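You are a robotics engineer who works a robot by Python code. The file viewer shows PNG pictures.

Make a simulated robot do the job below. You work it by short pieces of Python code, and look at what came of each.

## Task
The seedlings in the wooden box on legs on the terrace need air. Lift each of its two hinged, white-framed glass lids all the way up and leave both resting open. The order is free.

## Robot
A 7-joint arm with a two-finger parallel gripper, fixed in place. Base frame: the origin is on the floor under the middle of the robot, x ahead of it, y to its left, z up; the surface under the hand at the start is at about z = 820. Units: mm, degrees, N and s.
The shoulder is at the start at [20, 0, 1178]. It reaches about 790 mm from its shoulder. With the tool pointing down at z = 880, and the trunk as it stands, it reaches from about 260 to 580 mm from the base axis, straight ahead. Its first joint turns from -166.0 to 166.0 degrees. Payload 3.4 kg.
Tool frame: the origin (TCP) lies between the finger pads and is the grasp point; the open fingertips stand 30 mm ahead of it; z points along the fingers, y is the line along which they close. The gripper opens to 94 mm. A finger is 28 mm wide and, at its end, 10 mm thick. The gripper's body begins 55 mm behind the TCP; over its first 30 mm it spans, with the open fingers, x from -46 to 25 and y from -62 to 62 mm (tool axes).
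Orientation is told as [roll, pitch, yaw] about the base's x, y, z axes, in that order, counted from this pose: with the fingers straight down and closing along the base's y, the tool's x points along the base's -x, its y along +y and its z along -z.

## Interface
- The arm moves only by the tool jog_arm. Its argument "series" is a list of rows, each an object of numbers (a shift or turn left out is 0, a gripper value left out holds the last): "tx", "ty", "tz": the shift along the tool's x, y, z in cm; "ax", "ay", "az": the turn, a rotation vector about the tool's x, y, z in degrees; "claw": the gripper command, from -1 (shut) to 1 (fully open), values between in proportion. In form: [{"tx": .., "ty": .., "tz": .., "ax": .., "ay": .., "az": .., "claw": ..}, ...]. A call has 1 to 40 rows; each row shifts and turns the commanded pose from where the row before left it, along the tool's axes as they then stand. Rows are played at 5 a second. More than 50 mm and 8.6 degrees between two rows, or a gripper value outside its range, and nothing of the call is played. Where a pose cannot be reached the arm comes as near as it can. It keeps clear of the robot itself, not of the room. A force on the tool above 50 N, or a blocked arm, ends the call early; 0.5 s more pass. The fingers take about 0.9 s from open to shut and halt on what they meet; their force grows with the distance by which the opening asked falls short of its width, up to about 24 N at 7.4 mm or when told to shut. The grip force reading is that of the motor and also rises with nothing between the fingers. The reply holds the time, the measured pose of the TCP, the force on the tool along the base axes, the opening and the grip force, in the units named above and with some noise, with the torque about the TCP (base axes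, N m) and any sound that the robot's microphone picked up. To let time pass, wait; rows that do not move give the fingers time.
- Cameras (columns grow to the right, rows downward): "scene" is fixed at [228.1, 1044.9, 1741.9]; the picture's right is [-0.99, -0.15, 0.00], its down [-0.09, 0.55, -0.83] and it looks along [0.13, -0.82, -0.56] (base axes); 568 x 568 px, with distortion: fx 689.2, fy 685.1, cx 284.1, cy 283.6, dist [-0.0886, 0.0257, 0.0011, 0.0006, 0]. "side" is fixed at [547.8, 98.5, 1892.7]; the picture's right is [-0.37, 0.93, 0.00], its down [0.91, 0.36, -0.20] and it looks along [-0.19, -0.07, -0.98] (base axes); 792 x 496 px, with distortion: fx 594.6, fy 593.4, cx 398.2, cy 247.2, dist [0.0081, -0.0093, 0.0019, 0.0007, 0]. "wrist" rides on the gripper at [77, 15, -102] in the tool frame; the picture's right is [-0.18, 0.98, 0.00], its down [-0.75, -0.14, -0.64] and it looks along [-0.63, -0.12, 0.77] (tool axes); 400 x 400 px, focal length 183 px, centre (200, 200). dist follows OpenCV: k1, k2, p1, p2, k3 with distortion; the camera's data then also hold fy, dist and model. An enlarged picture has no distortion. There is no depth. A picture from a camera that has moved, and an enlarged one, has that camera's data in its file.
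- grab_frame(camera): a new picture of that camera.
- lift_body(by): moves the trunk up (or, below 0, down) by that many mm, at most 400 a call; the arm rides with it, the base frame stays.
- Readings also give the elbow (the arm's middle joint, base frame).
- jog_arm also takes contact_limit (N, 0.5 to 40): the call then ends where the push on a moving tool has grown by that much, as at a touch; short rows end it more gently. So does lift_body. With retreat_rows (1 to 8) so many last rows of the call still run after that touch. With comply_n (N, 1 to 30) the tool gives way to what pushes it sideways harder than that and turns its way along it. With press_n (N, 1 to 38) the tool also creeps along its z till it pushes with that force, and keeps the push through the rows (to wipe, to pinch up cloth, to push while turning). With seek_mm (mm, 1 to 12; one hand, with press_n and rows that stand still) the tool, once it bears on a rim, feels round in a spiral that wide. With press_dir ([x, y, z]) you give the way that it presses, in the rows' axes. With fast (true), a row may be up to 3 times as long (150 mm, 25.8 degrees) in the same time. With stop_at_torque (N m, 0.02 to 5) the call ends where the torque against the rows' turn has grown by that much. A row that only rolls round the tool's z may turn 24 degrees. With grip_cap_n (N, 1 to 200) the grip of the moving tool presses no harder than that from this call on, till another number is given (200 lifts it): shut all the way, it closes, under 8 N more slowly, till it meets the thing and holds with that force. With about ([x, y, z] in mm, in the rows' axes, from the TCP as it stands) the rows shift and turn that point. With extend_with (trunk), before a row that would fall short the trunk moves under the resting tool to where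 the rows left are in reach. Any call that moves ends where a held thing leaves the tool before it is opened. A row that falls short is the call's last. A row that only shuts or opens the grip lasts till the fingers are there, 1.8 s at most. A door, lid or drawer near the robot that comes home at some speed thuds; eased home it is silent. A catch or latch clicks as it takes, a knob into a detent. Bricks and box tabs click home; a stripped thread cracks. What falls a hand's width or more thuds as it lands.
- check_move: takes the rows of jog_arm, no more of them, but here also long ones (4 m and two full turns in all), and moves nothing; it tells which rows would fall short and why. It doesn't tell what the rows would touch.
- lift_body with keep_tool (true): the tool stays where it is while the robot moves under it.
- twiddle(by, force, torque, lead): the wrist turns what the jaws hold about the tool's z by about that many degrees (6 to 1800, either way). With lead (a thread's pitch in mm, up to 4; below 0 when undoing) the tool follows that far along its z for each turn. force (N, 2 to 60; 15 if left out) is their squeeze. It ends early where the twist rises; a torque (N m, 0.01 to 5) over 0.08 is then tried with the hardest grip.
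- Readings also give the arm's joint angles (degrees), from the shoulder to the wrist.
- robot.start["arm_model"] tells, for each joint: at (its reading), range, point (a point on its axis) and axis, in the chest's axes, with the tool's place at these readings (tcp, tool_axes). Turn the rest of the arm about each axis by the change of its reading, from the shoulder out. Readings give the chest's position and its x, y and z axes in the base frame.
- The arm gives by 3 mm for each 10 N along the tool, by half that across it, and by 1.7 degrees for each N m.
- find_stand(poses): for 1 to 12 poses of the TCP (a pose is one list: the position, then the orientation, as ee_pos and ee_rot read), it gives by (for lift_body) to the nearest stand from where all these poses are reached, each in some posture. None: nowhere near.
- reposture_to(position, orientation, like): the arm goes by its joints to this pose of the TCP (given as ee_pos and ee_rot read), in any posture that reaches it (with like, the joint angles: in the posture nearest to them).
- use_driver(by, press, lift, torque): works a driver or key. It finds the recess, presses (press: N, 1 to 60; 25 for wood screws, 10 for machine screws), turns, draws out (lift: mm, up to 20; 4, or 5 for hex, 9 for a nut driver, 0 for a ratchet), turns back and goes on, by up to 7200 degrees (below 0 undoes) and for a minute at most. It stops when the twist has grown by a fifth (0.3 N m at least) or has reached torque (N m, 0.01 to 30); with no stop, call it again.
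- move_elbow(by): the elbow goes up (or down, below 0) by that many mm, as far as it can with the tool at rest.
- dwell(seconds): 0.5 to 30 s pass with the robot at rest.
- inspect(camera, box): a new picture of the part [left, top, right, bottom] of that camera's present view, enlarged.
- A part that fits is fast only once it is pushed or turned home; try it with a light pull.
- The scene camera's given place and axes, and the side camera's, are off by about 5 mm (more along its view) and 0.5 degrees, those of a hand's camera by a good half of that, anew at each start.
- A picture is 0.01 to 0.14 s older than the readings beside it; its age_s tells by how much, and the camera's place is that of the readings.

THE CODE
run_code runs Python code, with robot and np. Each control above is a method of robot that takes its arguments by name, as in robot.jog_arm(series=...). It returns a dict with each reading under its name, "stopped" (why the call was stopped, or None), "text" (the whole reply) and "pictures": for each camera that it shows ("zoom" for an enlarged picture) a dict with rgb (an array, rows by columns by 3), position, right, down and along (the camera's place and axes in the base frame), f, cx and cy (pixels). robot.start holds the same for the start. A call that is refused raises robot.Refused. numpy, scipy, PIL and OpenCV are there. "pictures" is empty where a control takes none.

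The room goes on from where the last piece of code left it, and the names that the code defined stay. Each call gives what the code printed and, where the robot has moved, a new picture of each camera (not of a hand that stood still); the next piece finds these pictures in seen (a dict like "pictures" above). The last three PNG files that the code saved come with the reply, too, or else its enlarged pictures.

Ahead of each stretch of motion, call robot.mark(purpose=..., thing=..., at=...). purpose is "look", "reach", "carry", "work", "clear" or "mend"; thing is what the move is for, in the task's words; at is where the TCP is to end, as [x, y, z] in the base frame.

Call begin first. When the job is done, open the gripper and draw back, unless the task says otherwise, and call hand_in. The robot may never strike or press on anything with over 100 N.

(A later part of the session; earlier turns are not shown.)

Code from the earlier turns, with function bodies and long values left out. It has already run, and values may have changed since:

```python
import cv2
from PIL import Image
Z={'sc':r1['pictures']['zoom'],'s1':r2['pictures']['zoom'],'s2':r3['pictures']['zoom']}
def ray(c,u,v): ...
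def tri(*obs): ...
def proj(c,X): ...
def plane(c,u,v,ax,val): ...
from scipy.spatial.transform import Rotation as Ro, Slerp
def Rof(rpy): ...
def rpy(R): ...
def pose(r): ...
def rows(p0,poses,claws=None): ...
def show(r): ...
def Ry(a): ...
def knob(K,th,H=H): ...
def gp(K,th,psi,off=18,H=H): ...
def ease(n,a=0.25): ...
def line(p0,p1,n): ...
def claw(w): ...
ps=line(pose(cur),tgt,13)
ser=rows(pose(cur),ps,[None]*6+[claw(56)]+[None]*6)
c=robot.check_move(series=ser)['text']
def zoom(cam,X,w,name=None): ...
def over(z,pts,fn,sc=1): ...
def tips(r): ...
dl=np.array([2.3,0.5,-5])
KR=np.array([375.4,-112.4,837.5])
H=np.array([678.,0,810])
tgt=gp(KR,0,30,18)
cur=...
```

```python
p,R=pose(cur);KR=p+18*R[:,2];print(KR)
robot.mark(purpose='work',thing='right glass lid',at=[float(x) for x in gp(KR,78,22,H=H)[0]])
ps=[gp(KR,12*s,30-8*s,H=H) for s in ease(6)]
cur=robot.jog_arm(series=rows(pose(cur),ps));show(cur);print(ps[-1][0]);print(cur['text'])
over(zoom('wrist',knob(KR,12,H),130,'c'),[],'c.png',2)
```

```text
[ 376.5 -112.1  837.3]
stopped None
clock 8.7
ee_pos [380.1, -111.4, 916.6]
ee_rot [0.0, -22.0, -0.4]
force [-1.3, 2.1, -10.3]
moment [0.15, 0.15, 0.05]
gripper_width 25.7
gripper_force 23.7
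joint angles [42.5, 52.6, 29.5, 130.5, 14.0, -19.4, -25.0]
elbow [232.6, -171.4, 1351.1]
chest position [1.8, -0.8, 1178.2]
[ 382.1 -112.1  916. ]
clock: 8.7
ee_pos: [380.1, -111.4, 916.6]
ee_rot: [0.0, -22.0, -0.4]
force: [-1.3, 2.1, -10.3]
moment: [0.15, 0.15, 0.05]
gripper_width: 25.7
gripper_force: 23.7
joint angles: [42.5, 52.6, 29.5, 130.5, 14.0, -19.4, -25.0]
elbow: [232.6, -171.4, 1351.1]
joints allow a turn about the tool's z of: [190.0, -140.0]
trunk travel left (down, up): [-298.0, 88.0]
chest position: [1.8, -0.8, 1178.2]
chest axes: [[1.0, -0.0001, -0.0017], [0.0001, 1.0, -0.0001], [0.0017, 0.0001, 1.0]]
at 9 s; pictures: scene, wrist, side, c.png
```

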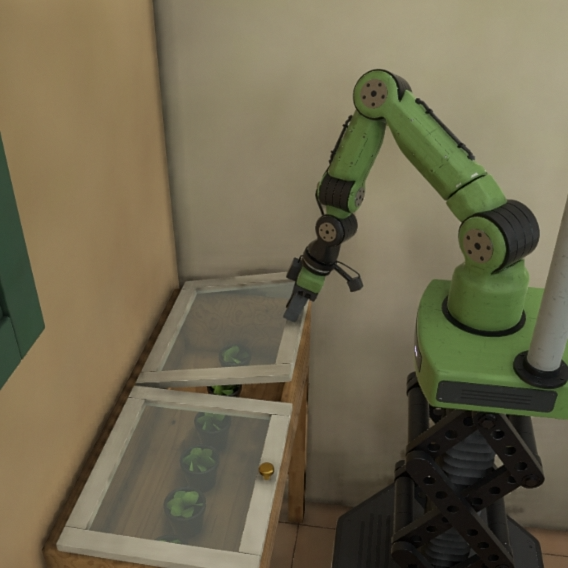

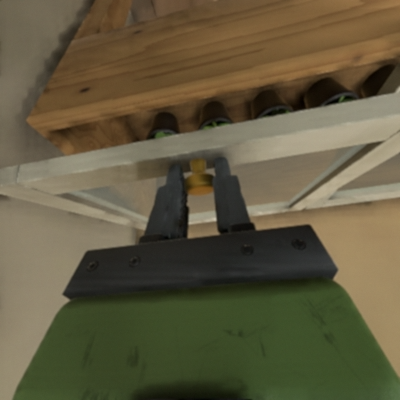

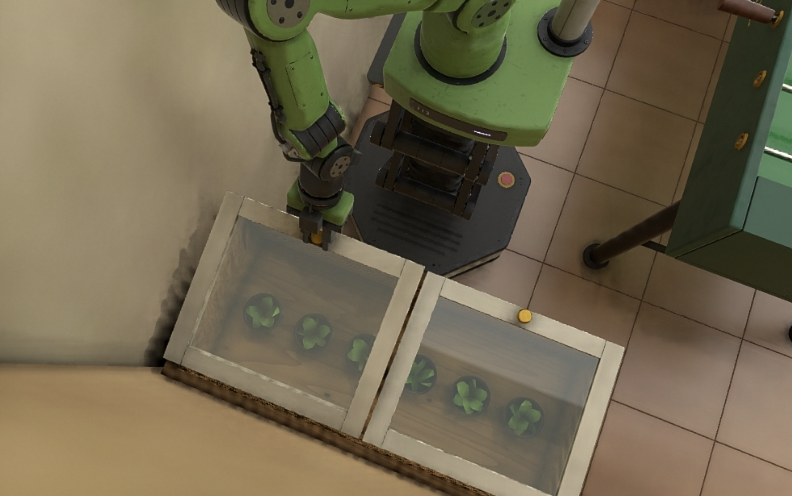

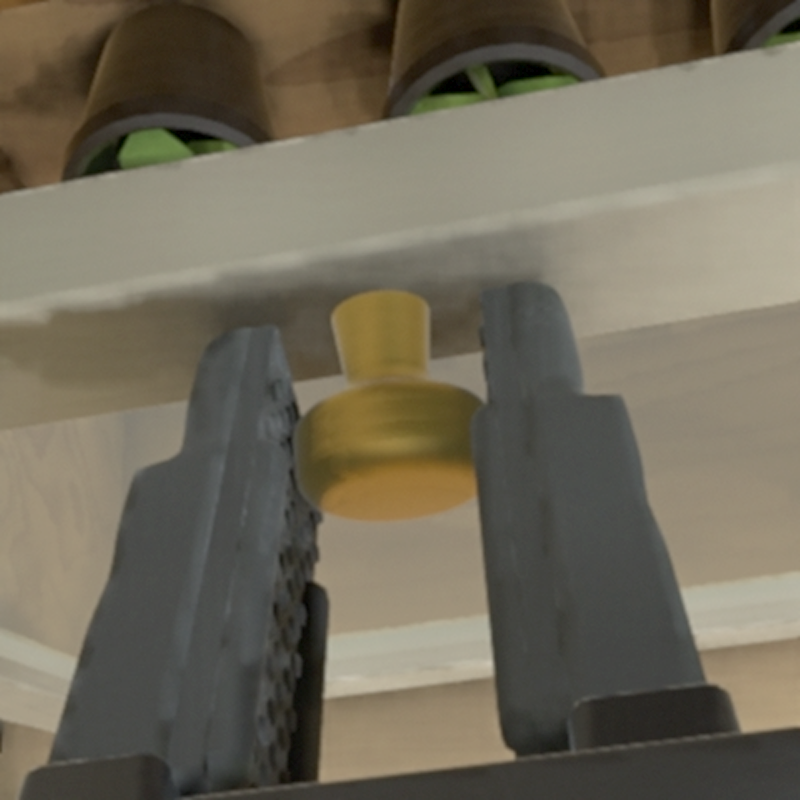

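```python
log=[]
def rep(r,K,H):
    p,R=pose(r);g=p+18*R[:,2];d=(g-H)[[0,2]];al=np.arctan2(d[1],-d[0]);a0=np.arctan2(K[2]-H[2],H[0]-K[0])
    F=np.array(r['force'])[[0,2]];er=d/np.linalg.norm(d);et=np.array([np.sin(al),np.cos(al)])
    print('G',g,'theta %.1f r %.1f Fr %.1f Ft %.1f'%(np.degrees(al-a0),np.linalg.norm(d),F@er,F@et));log.append((g,r['force']))
rep(cur,KR,H)
cmd=ps[-1]
ps=[gp(KR,12+30*s,22,H=H) for s in ease(10)]
cur=robot.jog_arm(series=rows(cmd,ps));show(cur);cmd=ps[-1];print(cmd[0]);rep(cur,KR,H)
over(zoom('wrist',knob(KR,42,H),130,'c'),[],'c.png',2)
over(zoom('scene',[560,-112,920],260,'a'),[],'a.png',1.5)
```

```text
G [ 386.8 -111.4  899.9] theta 12.0 r 304.7 Fr -1.8 Ft -10.2
stopped None
clock 11.1
ee_pos [457.3, -111.0, 1051.4]
ee_rot [-0.4, -21.7, -0.1]
force [-11.6, 2.8, -3.6]
moment [0.15, 0.27, 0.04]
gripper_width 25.7
gripper_force 23.6
joint angles [40.8, 36.8, 36.8, 111.6, 16.8, 14.6, -21.2]
elbow [195.9, -127.3, 1420.7]
chest position [0.0, 0.4, 1177.3]
[ 465.5 -112.1 1048.7]
G [ 464.  -111.1 1034.7] theta 41.2 r 310.3 Fr 5.4 Ft -10.9
at 11 s; pictures: scene, wrist, side, c.png, a.png
```

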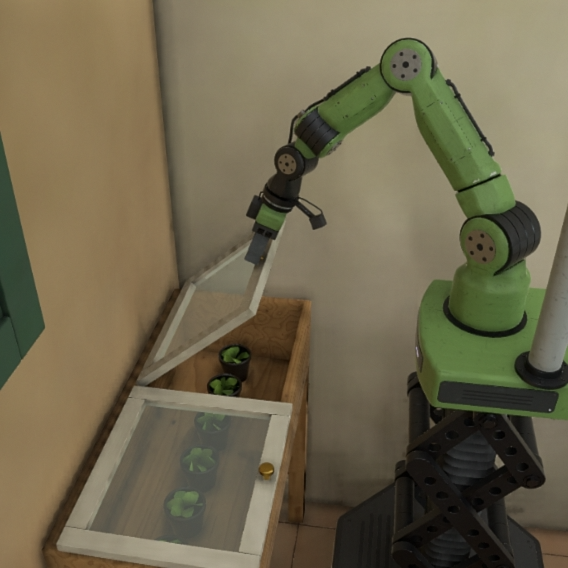

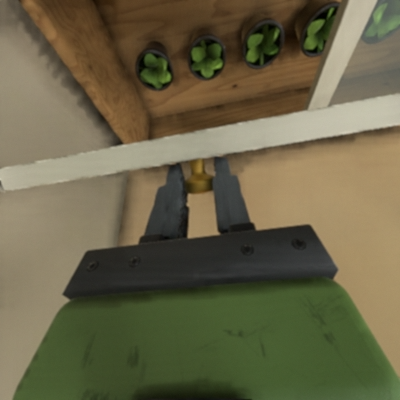

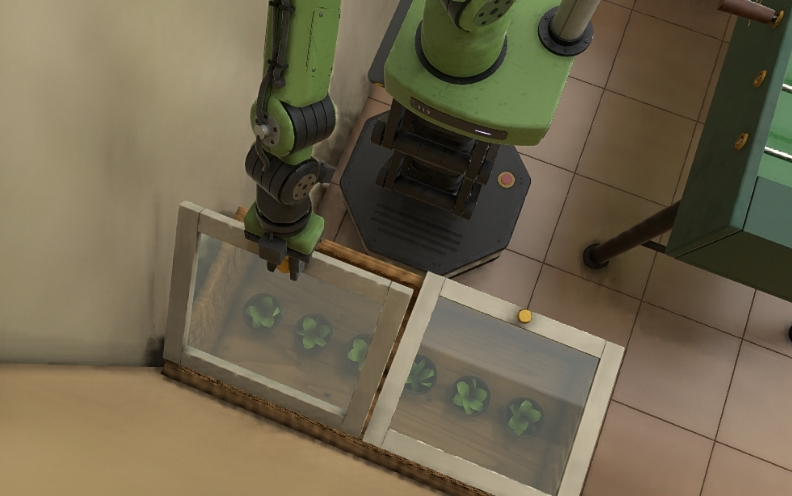

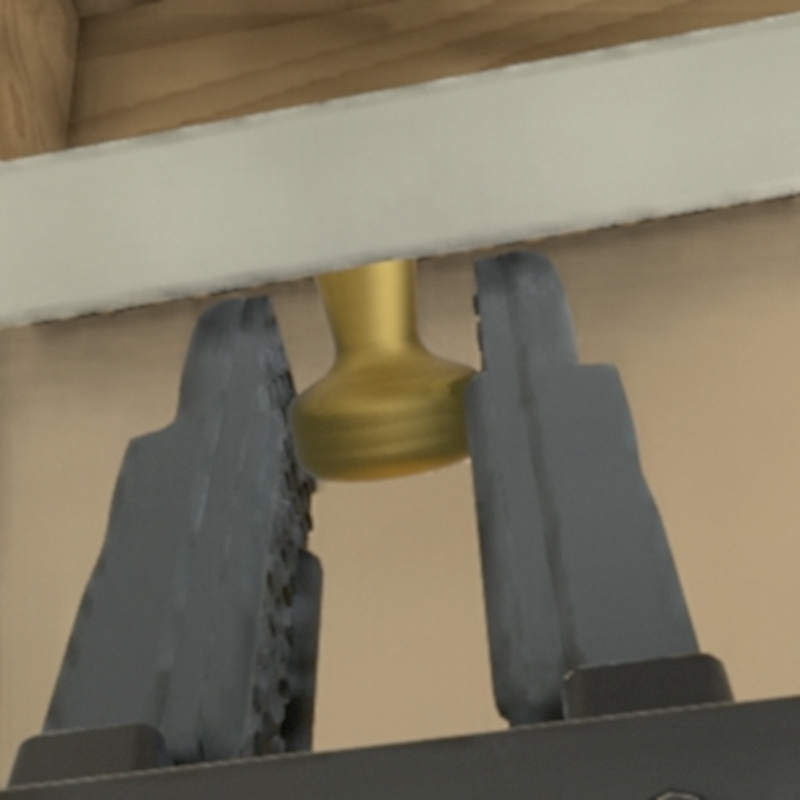

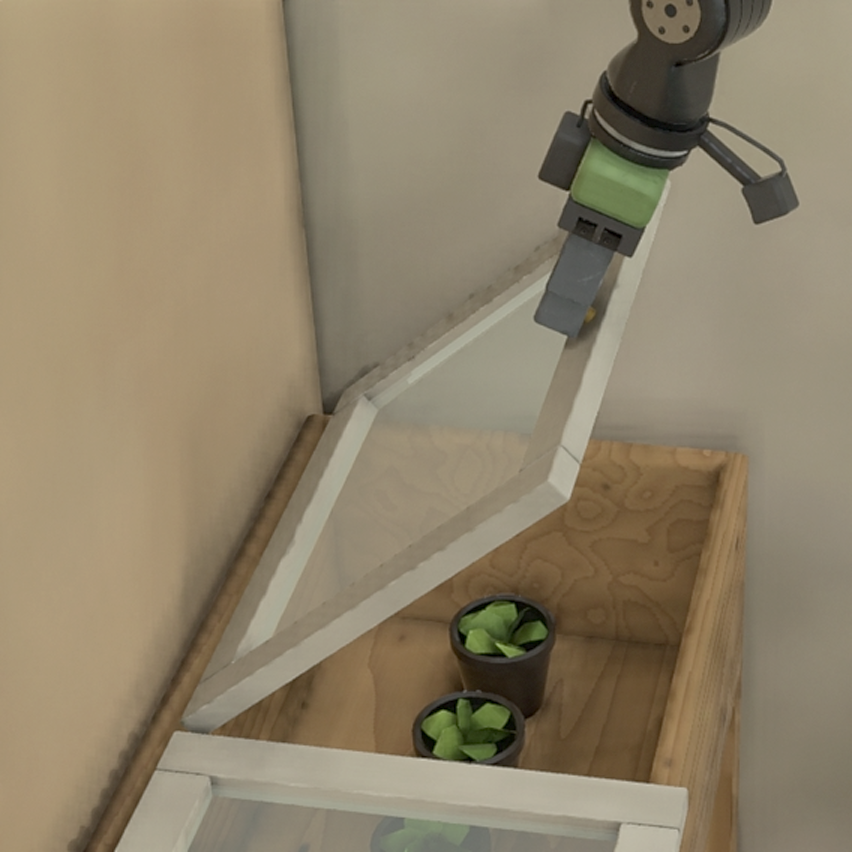

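```python
H=np.array([677.,0,821]);KR[1]=-111.3
rep(cur,KR,H)
ps1=[gp(KR,42.5+17.5*s,22,H=H) for s in ease(6)]
ps2=[gp(KR,60+16*s,22,H=H) for s in np.linspace(0,1,7)[1:]]
c=robot.check_move(series=rows(cmd,ps1+ps2))['text'];print(c)
if 'every row' in c:
    cur=robot.jog_arm(series=rows(cmd,ps1));cmd=ps1[-1];show(cur);print(cmd[0]);rep(cur,KR,H)
    if cur['stopped'] is None and np.linalg.norm(cur['force'])<16 and cur['gripper_width']>24:
        cur=robot.jog_arm(series=rows(cmd,ps2),contact_limit=9);cmd=ps2[-1];show(cur);print(cmd[0]);rep(cur,KR,H)
p,R=pose(cur)
over(zoom('wrist',p+18*R[:,2],130,'c'),[],'c.png',2)
over(zoom('scene',[600,-112,1020],260,'a'),[],'a.png',1.5)
```

```text
G [ 464.  -111.1 1034.7] theta 42.0 r 301.7 Fr 5.6 Ft -10.8
every row is in reach
stopped None
clock 12.7
ee_pos [531.5, -111.5, 1106.6]
ee_rot [0.0, -21.5, -0.3]
force [-1.9, -0.8, -12.6]
moment [0.0, 0.2, -0.02]
gripper_width 25.7
gripper_force 24.3
joint angles [32.4, 39.5, 34.3, 88.3, 21.5, 32.7, -24.1]
elbow [223.0, -104.1, 1407.2]
chest position [3.4, -1.5, 1177.6]
[ 534.1 -111.3 1106. ]
G [ 538.1 -111.5 1089.9] theta 59.6 r 302.6 Fr -10.3 Ft -7.5
stopped None
clock 16.6
ee_pos [610.3, -112.4, 1134.8]
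ee_rot [0.1, -21.5, -0.3]
force [-5.2, -0.9, -12.7]
moment [0.13, 0.17, 0.06]
gripper_width 25.7
gripper_force 24.4
joint angles [18.0, 51.3, 22.5, 52.8, 25.3, 53.0, -30.3]
elbow [281.5, -69.7, 1351.7]
chest position [3.4, -1.2, 1177.6]
[ 613.4 -111.3 1133.2]
G [ 616.9 -112.4 1118.1] theta 75.5 r 303.1 Fr -11.4 Ft -7.6
at 17 s; pictures: scene, wrist, side, c.png, a.png
```

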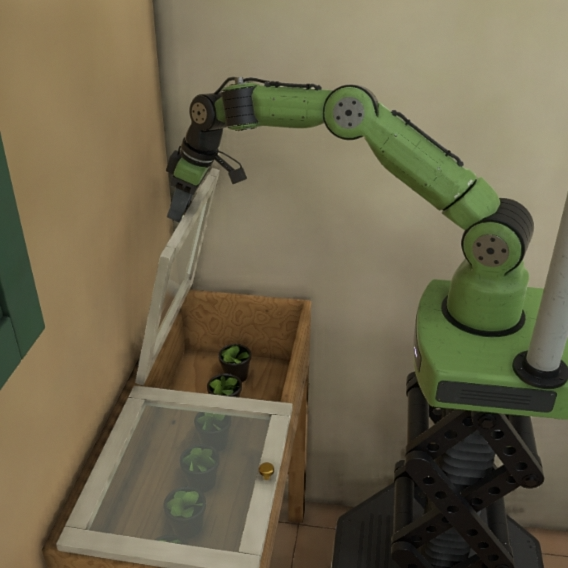

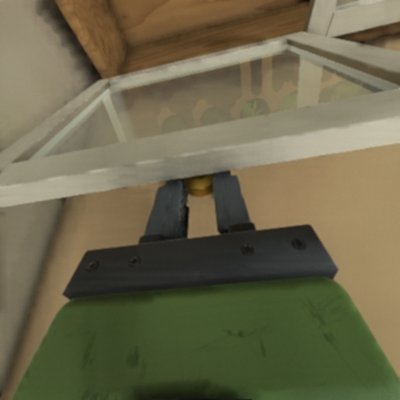

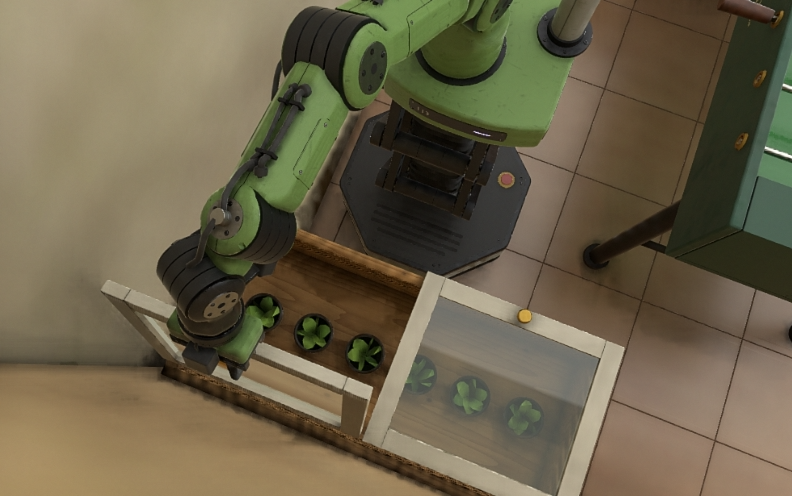

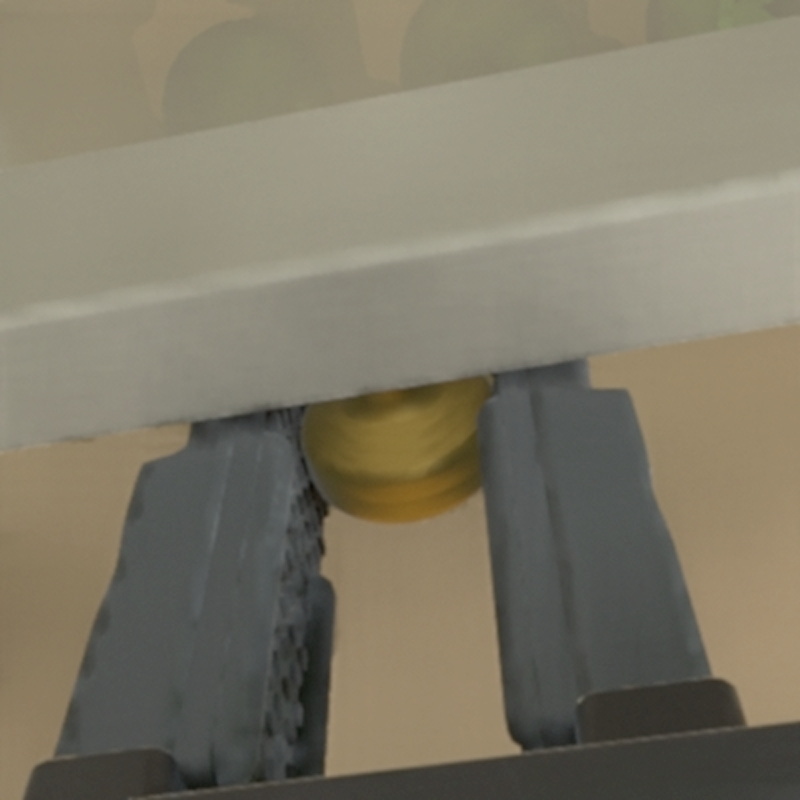

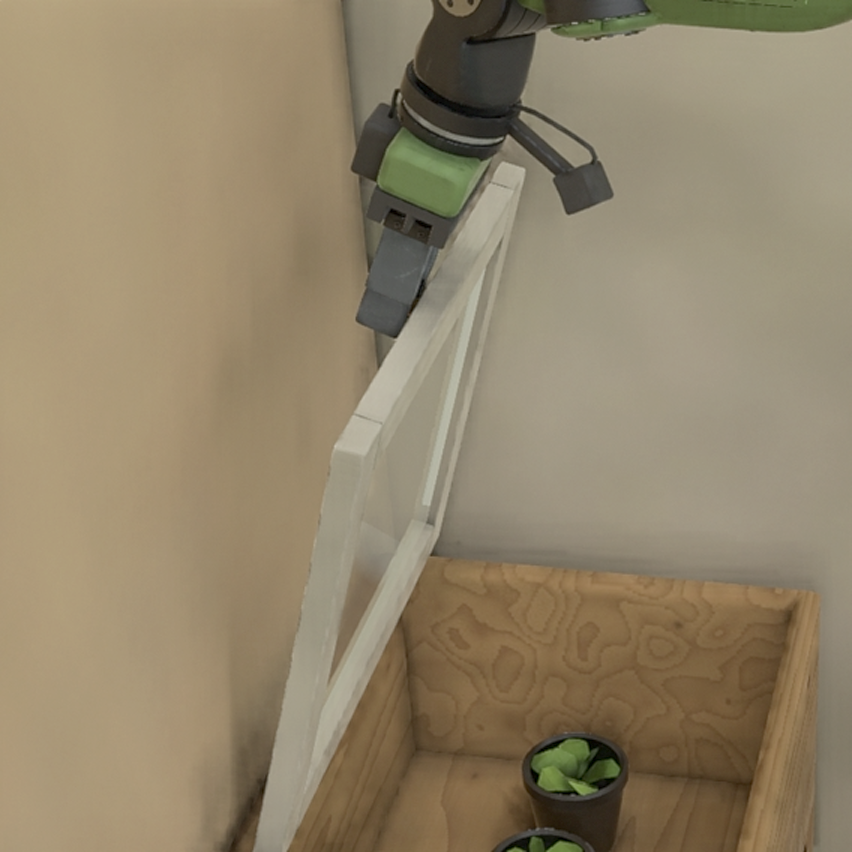

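```python
p,R=pose(cur)
t=(p+np.array([-0.8,0,1.2]),cmd[1])
robot.mark(purpose='clear',thing='knob of the right glass lid',at=[590.,-112.,1185.])
cur=robot.jog_arm(series=rows(cmd,[t]));cmd=t;show(cur);rep(cur,KR,H)
```

```text
stopped None
clock 17.1
ee_pos [610.5, -112.4, 1134.9]
ee_rot [0.1, -21.7, -0.3]
force [0.2, 1.6, -16.3]
moment [0.15, 0.14, -0.04]
gripper_width 25.7
gripper_force 24.6
joint angles [18.6, 50.7, 23.1, 54.1, 25.3, 52.1, -30.1]
elbow [279.6, -73.2, 1355.1]
chest position [4.5, -0.0, 1176.9]
G [ 617.2 -112.4 1118.2] theta 75.5 r 303.1 Fr -16.0 Ft -3.0
at 17 s; pictures: scene, wrist, side
```

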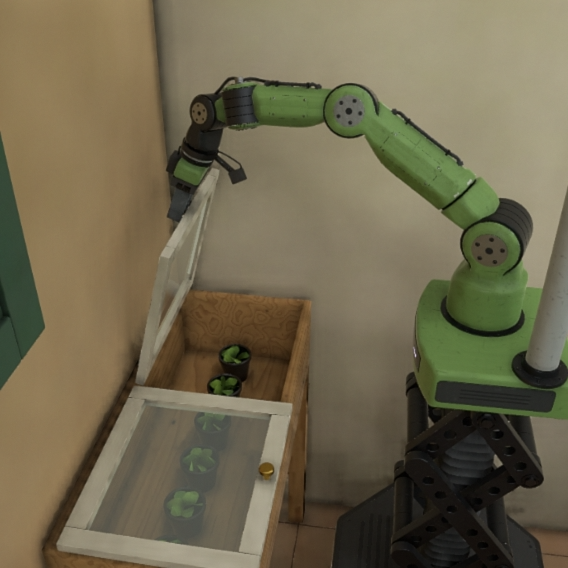

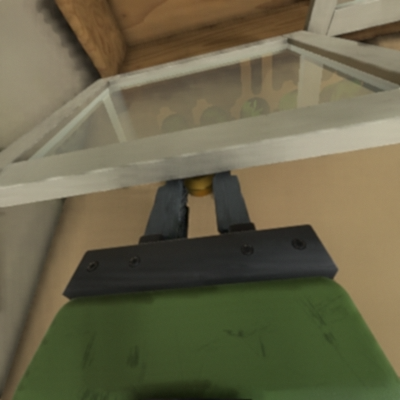

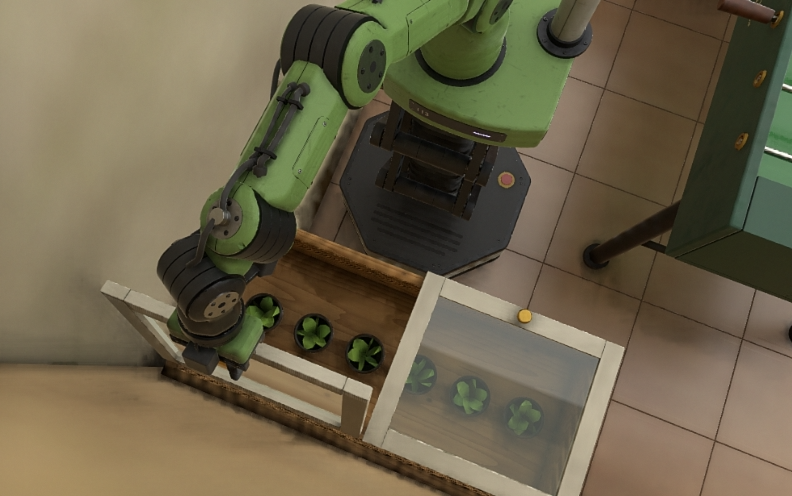

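```python
from scipy.interpolate import CubicSpline
def curve(way,n,a=0.25):
    W=np.array(way,float);d=np.r_[0,np.cumsum(np.linalg.norm(np.diff(W[:,:3],axis=0),axis=1))]
    cs=CubicSpline(d/d[-1],W,bc_type='natural')
    return [(w[:3],Rof([0,-w[3],0])) for w in cs(ease(n,a))]
def lidpt(th,s,n,y): return np.array([677.,y,819.5])+Ry(th)@np.array([-s,0,n])
def pushpose(th,y,psi):
    R=Rof([0,-psi,0]);return lidpt(th,300,-18,y)-R@np.array([-14,0,30]),R
def clearance(ps,th):
    m=[]
    for p,R in ps:
        P=[p+R@np.array([x,0,z]) for x in np.linspace(-14,14,8) for z in np.linspace(-55,30,30)]+[p+R@np.array([x,0,z]) for x,z in[(25,-55),(-46,-55),(60,-85),(95,-85),(77,-80)]]
        Q=(np.array(P)-lidpt(0,0,0,0))@Ry(th);s=-Q[:,0];n=Q[:,2]
        m.append(np.hypot(np.maximum(0,s-318),np.maximum(0,np.maximum(n,-18-n))).min())
    return np.array(m)
y=-112.4;e=pushpose(73.8,y,40)[0];print(e)
ps=curve([[*cmd[0],22],[604,y,1158,23],[592,y,1176,27],[570,y,1180,31],[548,y,1170,35],[538,y,1150,38],[*e,40]],10)
print(clearance(ps,75.5))
ser=rows(cmd,ps)
c=robot.check_move(series=ser)['text'];print(c)
if 'every row' in c:
    cur=robot.jog_arm(series=[{'claw':claw(44)}]);show(cur)
    robot.mark(purpose='reach',thing='front rail of the right glass lid',at=[float(x) for x in e])
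    cur=robot.jog_arm(series=ser);cmd=ps[-1];show(cur)
over(zoom('scene',[600,-112,1020],260,'a'),[lidpt(75.5,s,n,77)+dl for s in(0,318) for n in(0,-18)],'a.png',1.5)
```

```text
[ 546.  -112.4 1116.5]
[ 1.5  3.5  9.6 22.  26.3 26.5 18.1 11.1  9.7  8.9]
every row is in reach
stopped None
clock 18.3
ee_pos [609.3, -112.6, 1137.8]
ee_rot [-0.5, -22.1, -0.1]
force [-0.5, -0.3, 0.3]
moment [0.02, -0.02, 0.0]
gripper_width 43.7
gripper_force 0.2
joint angles [18.6, 50.4, 23.0, 54.4, 25.2, 51.5, -30.2]
elbow [279.2, -71.8, 1359.4]
chest position [1.4, -1.4, 1176.7]
stopped None
clock 20.9
ee_pos [545.4, -112.4, 1118.4]
ee_rot [0.0, -40.1, -0.1]
force [-0.9, -0.6, -1.3]
moment [-0.01, 0.0, 0.01]
gripper_width 43.7
gripper_force 0.0
joint angles [41.2, 37.2, 39.7, 102.7, 12.7, 6.0, -21.9]
elbow [196.2, -128.2, 1418.3]
chest position [1.3, -0.9, 1178.2]
at 21 s; pictures: scene, wrist, side, a.png
```

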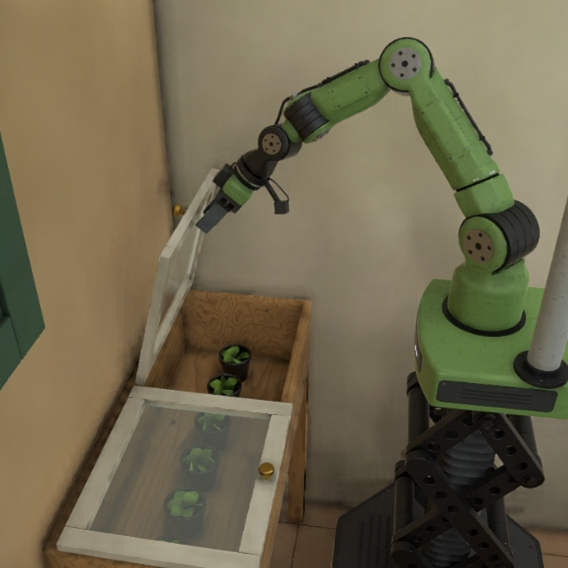

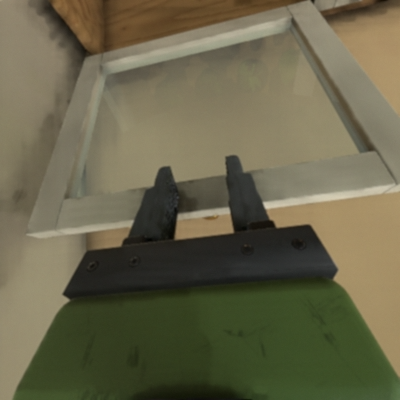

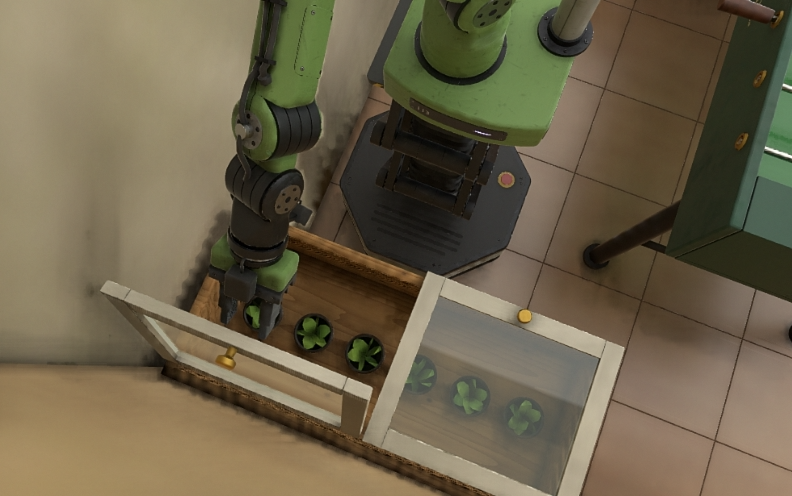

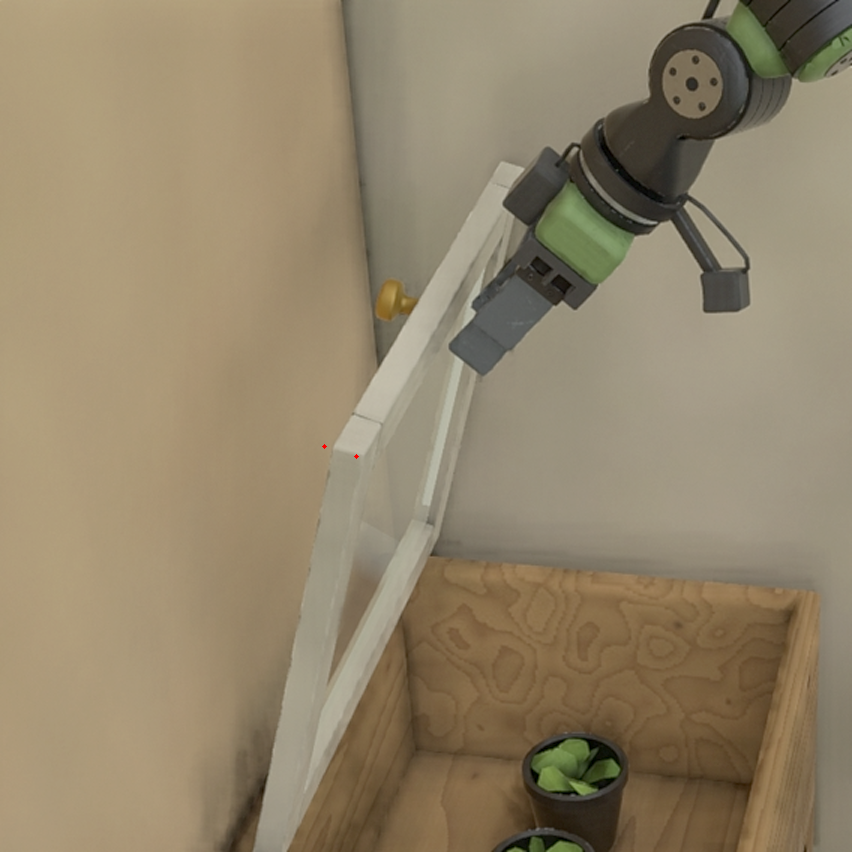

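```python
ps=[pushpose(t,y,40) for t in np.linspace(73.8,92.5,37)[1:]]
ser=rows(cmd,ps)
c=robot.check_move(series=ser)['text'];print(c)
if 'every row' in c:
    robot.mark(purpose='work',thing='right glass lid',at=[float(x) for x in pushpose(90,y,40)[0]])
    cur=robot.jog_arm(series=ser,contact_limit=13);print(cur['text'])
def pth(r):
    p,R=pose(r);d=p+R@np.array([-14,0,30])-lidpt(0,0,0,0)
    return np.degrees(np.arctan2(d[2],-d[0])+np.arcsin(18/np.hypot(d[0],d[2])))
print('theta',pth(cur))
over(zoom('scene',[600,-112,1020],260,'a'),[lidpt(pth(cur),s,n,77)+dl for s in(0,318) for n in(0,-18)],'a.png',1.5)
```

```text
every row is in reach
clock: 26.7
ee_pos: [604.6, -114.1, 1131.8]
ee_rot: [-0.1, -39.3, 0.1]
force: [-6.0, -0.3, 0.9]
moment: [-0.03, 0.05, 0.01]
gripper_width: 43.7
gripper_force: 0.0
joint angles: [32.8, 44.1, 36.4, 82.6, 16.5, 17.7, -24.7]
elbow: [236.9, -112.0, 1391.6]
joints allow a turn about the tool's z of: [240.0, -170.0]
trunk travel left (down, up): [-298.0, 87.0]
chest position: [1.2, 1.4, 1177.6]
chest axes: [[1.0, 0.0001, -0.0005], [-0.0001, 1.0, -0.0002], [0.0005, 0.0002, 1.0]]
stopped in row 27: the force on the tool changed by as much as was asked; the commanded pose now lies on the row's line, as far along as the tool got
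theta 85.29849165598831
at 27 s; pictures: scene, wrist, side, a.png
```

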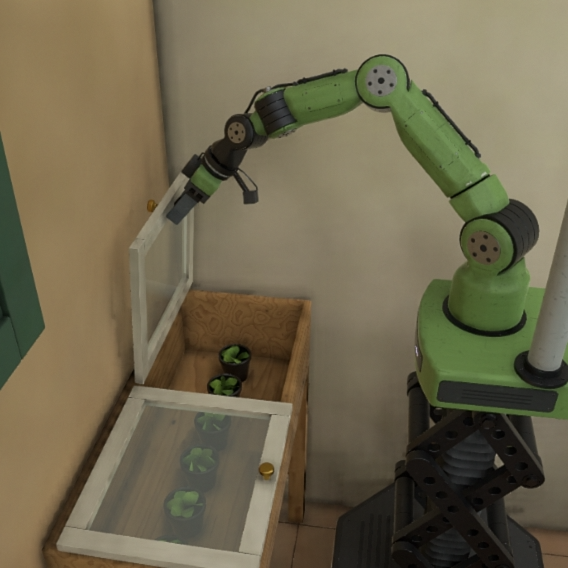

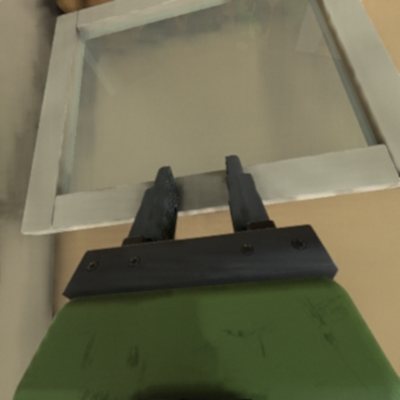

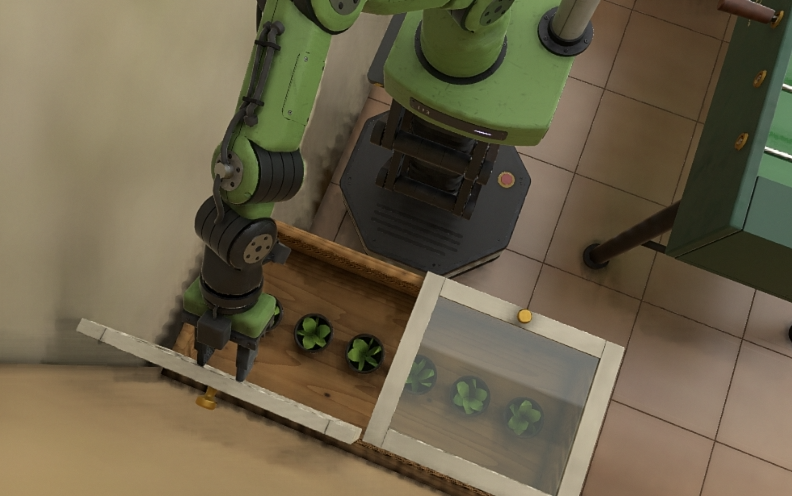

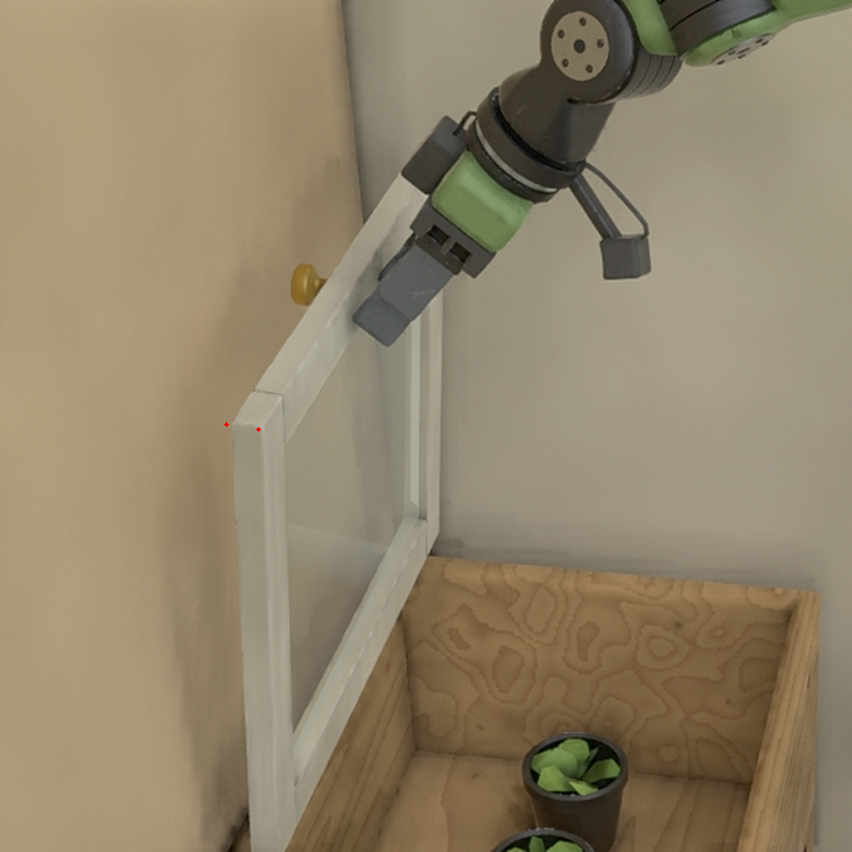

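```python
p,R=pose(cur);t=np.array([np.sin(np.radians(82)),0,np.cos(np.radians(82))])
ps=[(p+t*1.2*i,R) for i in range(1,9)]
cur=robot.jog_arm(series=rows((p,R),ps),contact_limit=14);print(cur['text']);print(pth(cur))
over(zoom('scene',[600,-112,1020],260,'a'),[lidpt(85.3,s,n,77)+dl for s in(0,318) for n in(0,-18)],'a.png',1.5)
```

```text
clock: 28.8
ee_pos: [604.7, -114.0, 1131.7]
ee_rot: [-0.5, -39.2, 0.3]
force: [-7.1, -0.2, 1.5]
moment: [-0.03, 0.11, 0.04]
gripper_width: 43.4
gripper_force: 0.0
joint angles: [32.5, 44.0, 36.0, 82.6, 16.6, 17.8, -24.7]
elbow: [237.0, -113.1, 1390.8]
joints allow a turn about the tool's z of: [240.0, -170.0]
trunk travel left (down, up): [-298.0, 87.0]
chest position: [1.3, 1.4, 1177.6]
chest axes: [[1.0, 0.0001, -0.0005], [-0.0001, 1.0, -0.0003], [0.0005, 0.0003, 1.0]]
stopped in row 8: the force on the tool changed by as much as was asked; the commanded pose now lies on the row's line, as far along as the tool got
85.31041525766135
at 29 s; pictures: scene, wrist, side, a.png
```

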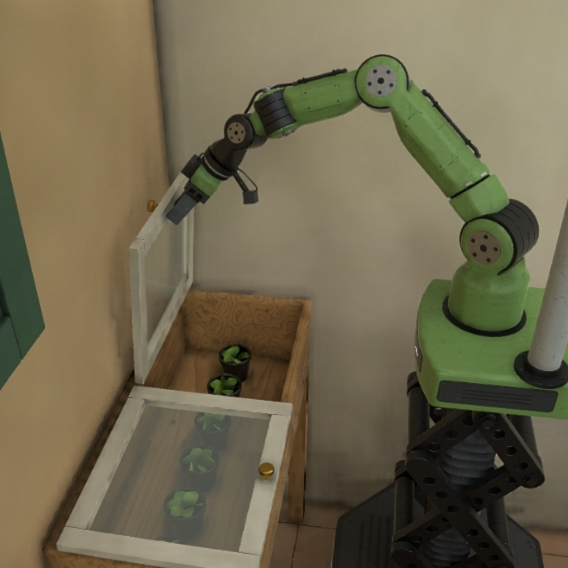

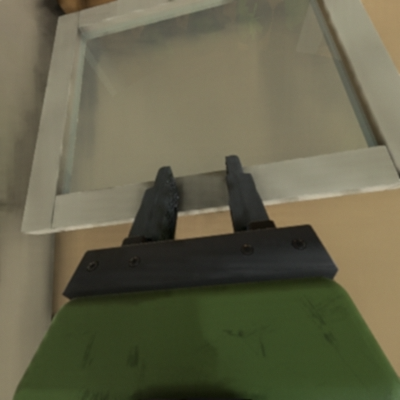

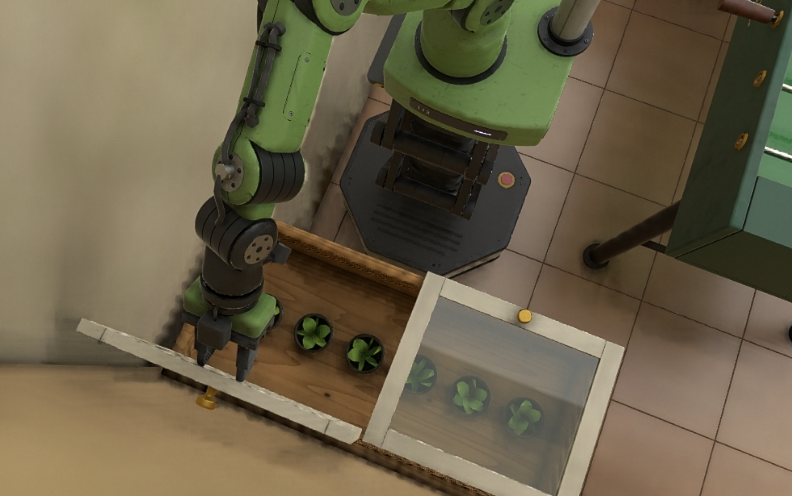

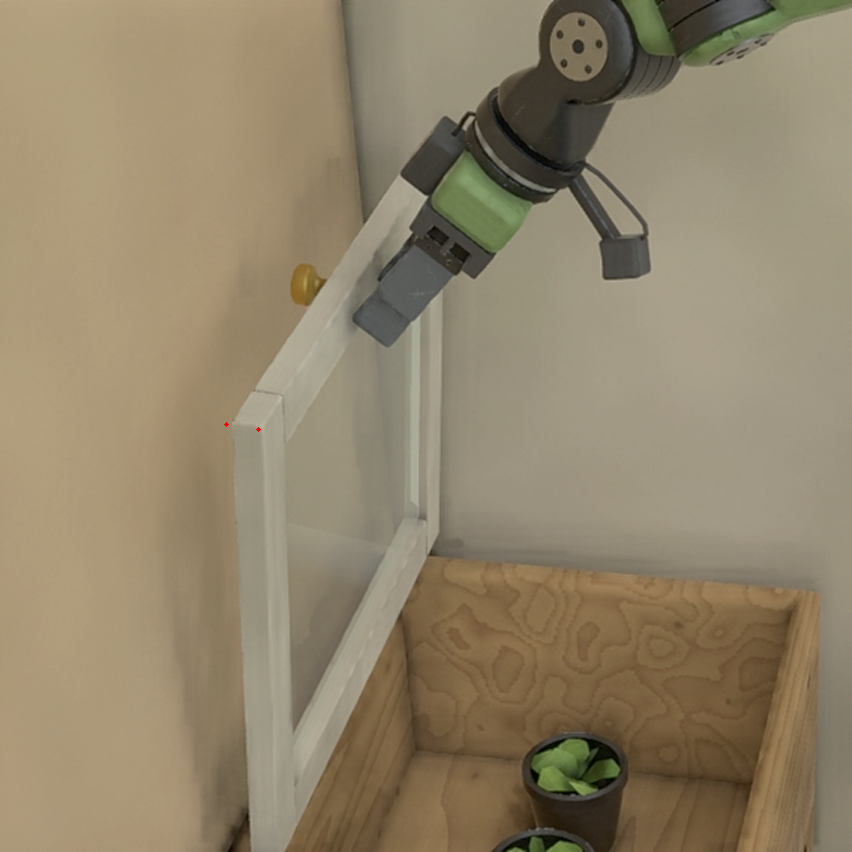

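```python
p,R=pose(cur)
KL=np.array([376.3,271.6,839.])
pre=gp(KL,0,30,58,H=H)[0]
ps=curve([[*p,39.5],[p[0]-45,p[1]+25,p[2]-12,39],[430,130,1015,34],[*pre,30]],16)
ser=rows((p,R),ps,[None]*6+[claw(56)]+[None]*9)
nxt=[gp(KL,t,30,H=H) for t in (0,10,20,30,40,50,60,68)]
nxt+= [(nxt[-1][0]-55*nxt[-1][1][:,2],nxt[-1][1]),pushpose(66,271,42),pushpose(88,271,42)]
print(max(np.linalg.norm([r['tx'],r['ty'],r['tz']]) for r in ser))
c=robot.check_move(series=rows((p,R),ps+nxt))['text'];print(c)
if 'every row' in c:
    robot.mark(purpose='reach',thing='knob of the left glass lid',at=[float(x) for x in gp(KL,0,30,H=H)[0]])
    cur=robot.jog_arm(series=ser);show(cur);print(pre)
    over(zoom('scene',KL+[-15,0,25],90,'a'),tips(cur)+[KL],'a.png',1.5)
    over(zoom('side',KL+[-15,0,25],120,'b'),tips(cur)+[KL],'b.png')
    over(zoom('wrist',KL,130,'c'),tips(cur)+[KL],'c.png',2)
```

```text
4.516034316742954
every row is in reach
stopped None
clock 32.6
ee_pos [353.1, 276.3, 887.5]
ee_rot [-0.1, -31.1, -0.4]
force [0.0, 0.4, 0.5]
moment [-0.03, -0.04, 0.0]
gripper_width 55.5
gripper_force 0.0
joint angles [-32.4, 67.2, 38.7, 112.5, 58.5, -16.5, 49.1]
elbow [266.3, 182.2, 1274.4]
chest position [1.3, 3.1, 1178.2]
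[347.3 271.6 889.2]
at 33 s; pictures: scene, wrist, side, a.png, b.png, c.png
```

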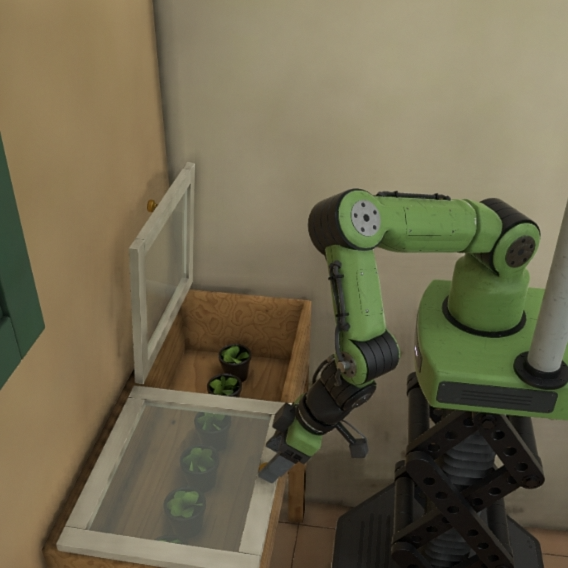

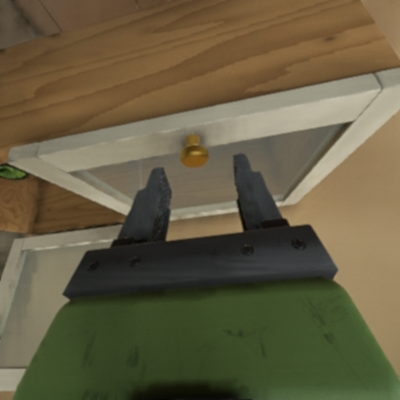

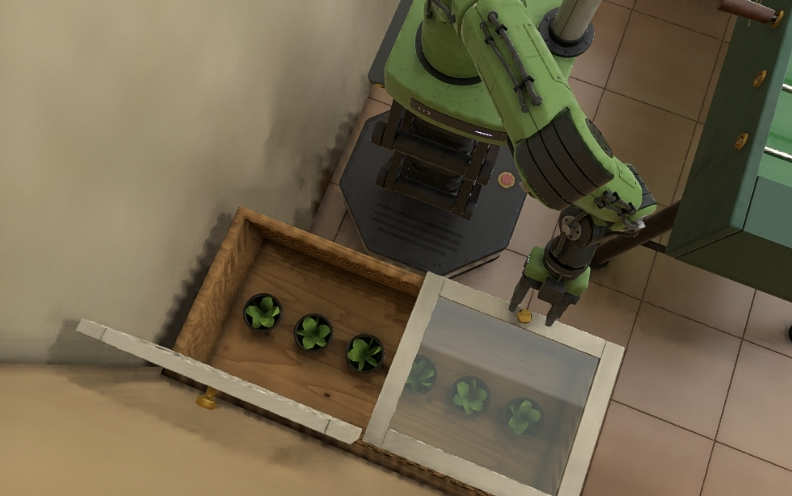

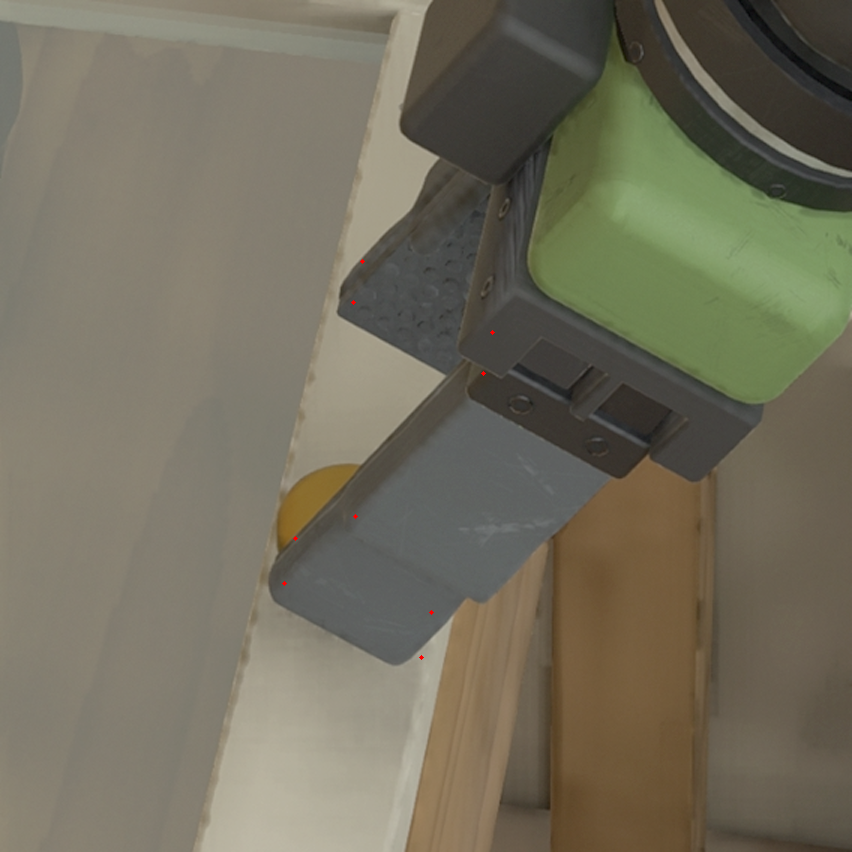

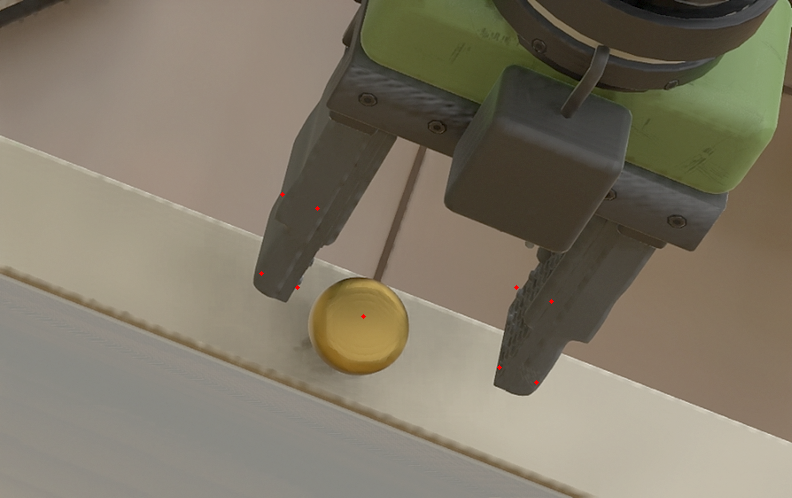

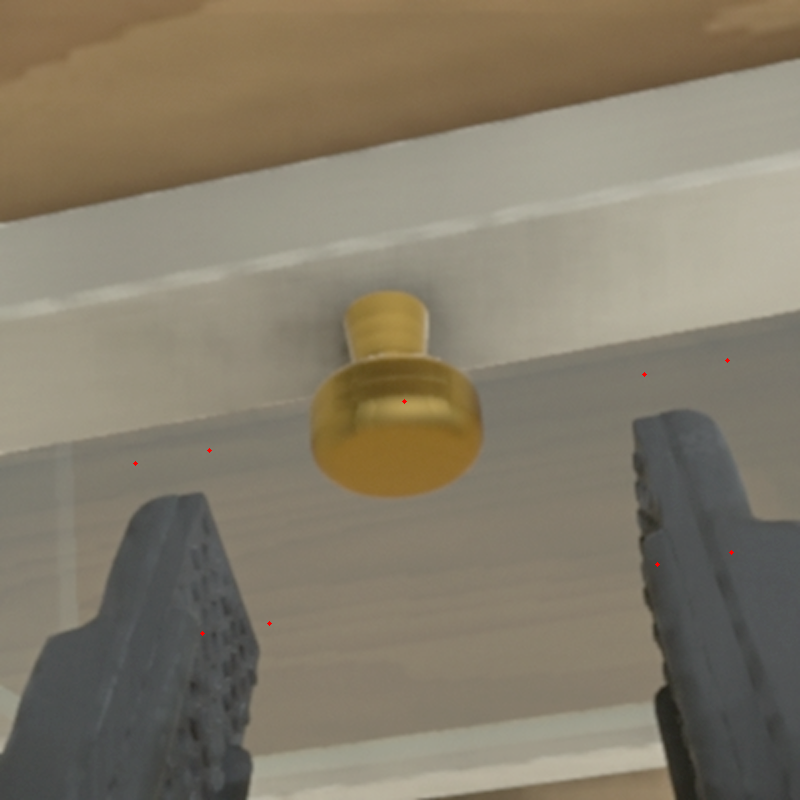

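```python
KL=np.array([375.2,271.3,837.8])
tgt=gp(KL,0,30,18,H=H)
cur=robot.jog_arm(series=rows(pose(cur),line(pose(cur),tgt,4)),contact_limit=8);show(cur);print(tgt[0])
if cur['stopped'] is None:
    cur=robot.jog_arm(series=[{'claw':-1}]);show(cur)
over(zoom('scene',KL+[-15,0,25],90,'a'),[],'a.png',1.5)
over(zoom('wrist',KL,130,'c'),[],'c.png',2)
```

```text
stopped None
clock 34.6
ee_pos [367.6, 268.3, 853.8]
ee_rot [-0.1, -29.8, 0.0]
force [-0.4, 0.5, 0.5]
moment [0.0, 0.01, -0.04]
gripper_width 55.5
gripper_force 0.0
joint angles [-30.3, 72.1, 36.3, 108.2, 54.6, -19.3, 44.0]
elbow [281.8, 175.1, 1253.6]
chest position [1.4, 3.0, 1178.2]
[366.2 271.3 853.4]
stopped None
clock 35.7
ee_pos [367.3, 270.8, 852.9]
ee_rot [0.1, -29.7, 0.2]
force [0.3, 4.6, 0.2]
moment [-0.06, -0.02, -0.02]
gripper_width 25.9
gripper_force 23.5
joint angles [-30.4, 72.1, 36.3, 108.0, 54.2, -19.3, 43.6]
elbow [281.8, 175.1, 1253.6]
chest position [1.2, 3.5, 1177.4]
at 36 s; pictures: scene, wrist, side, a.png, c.png
```

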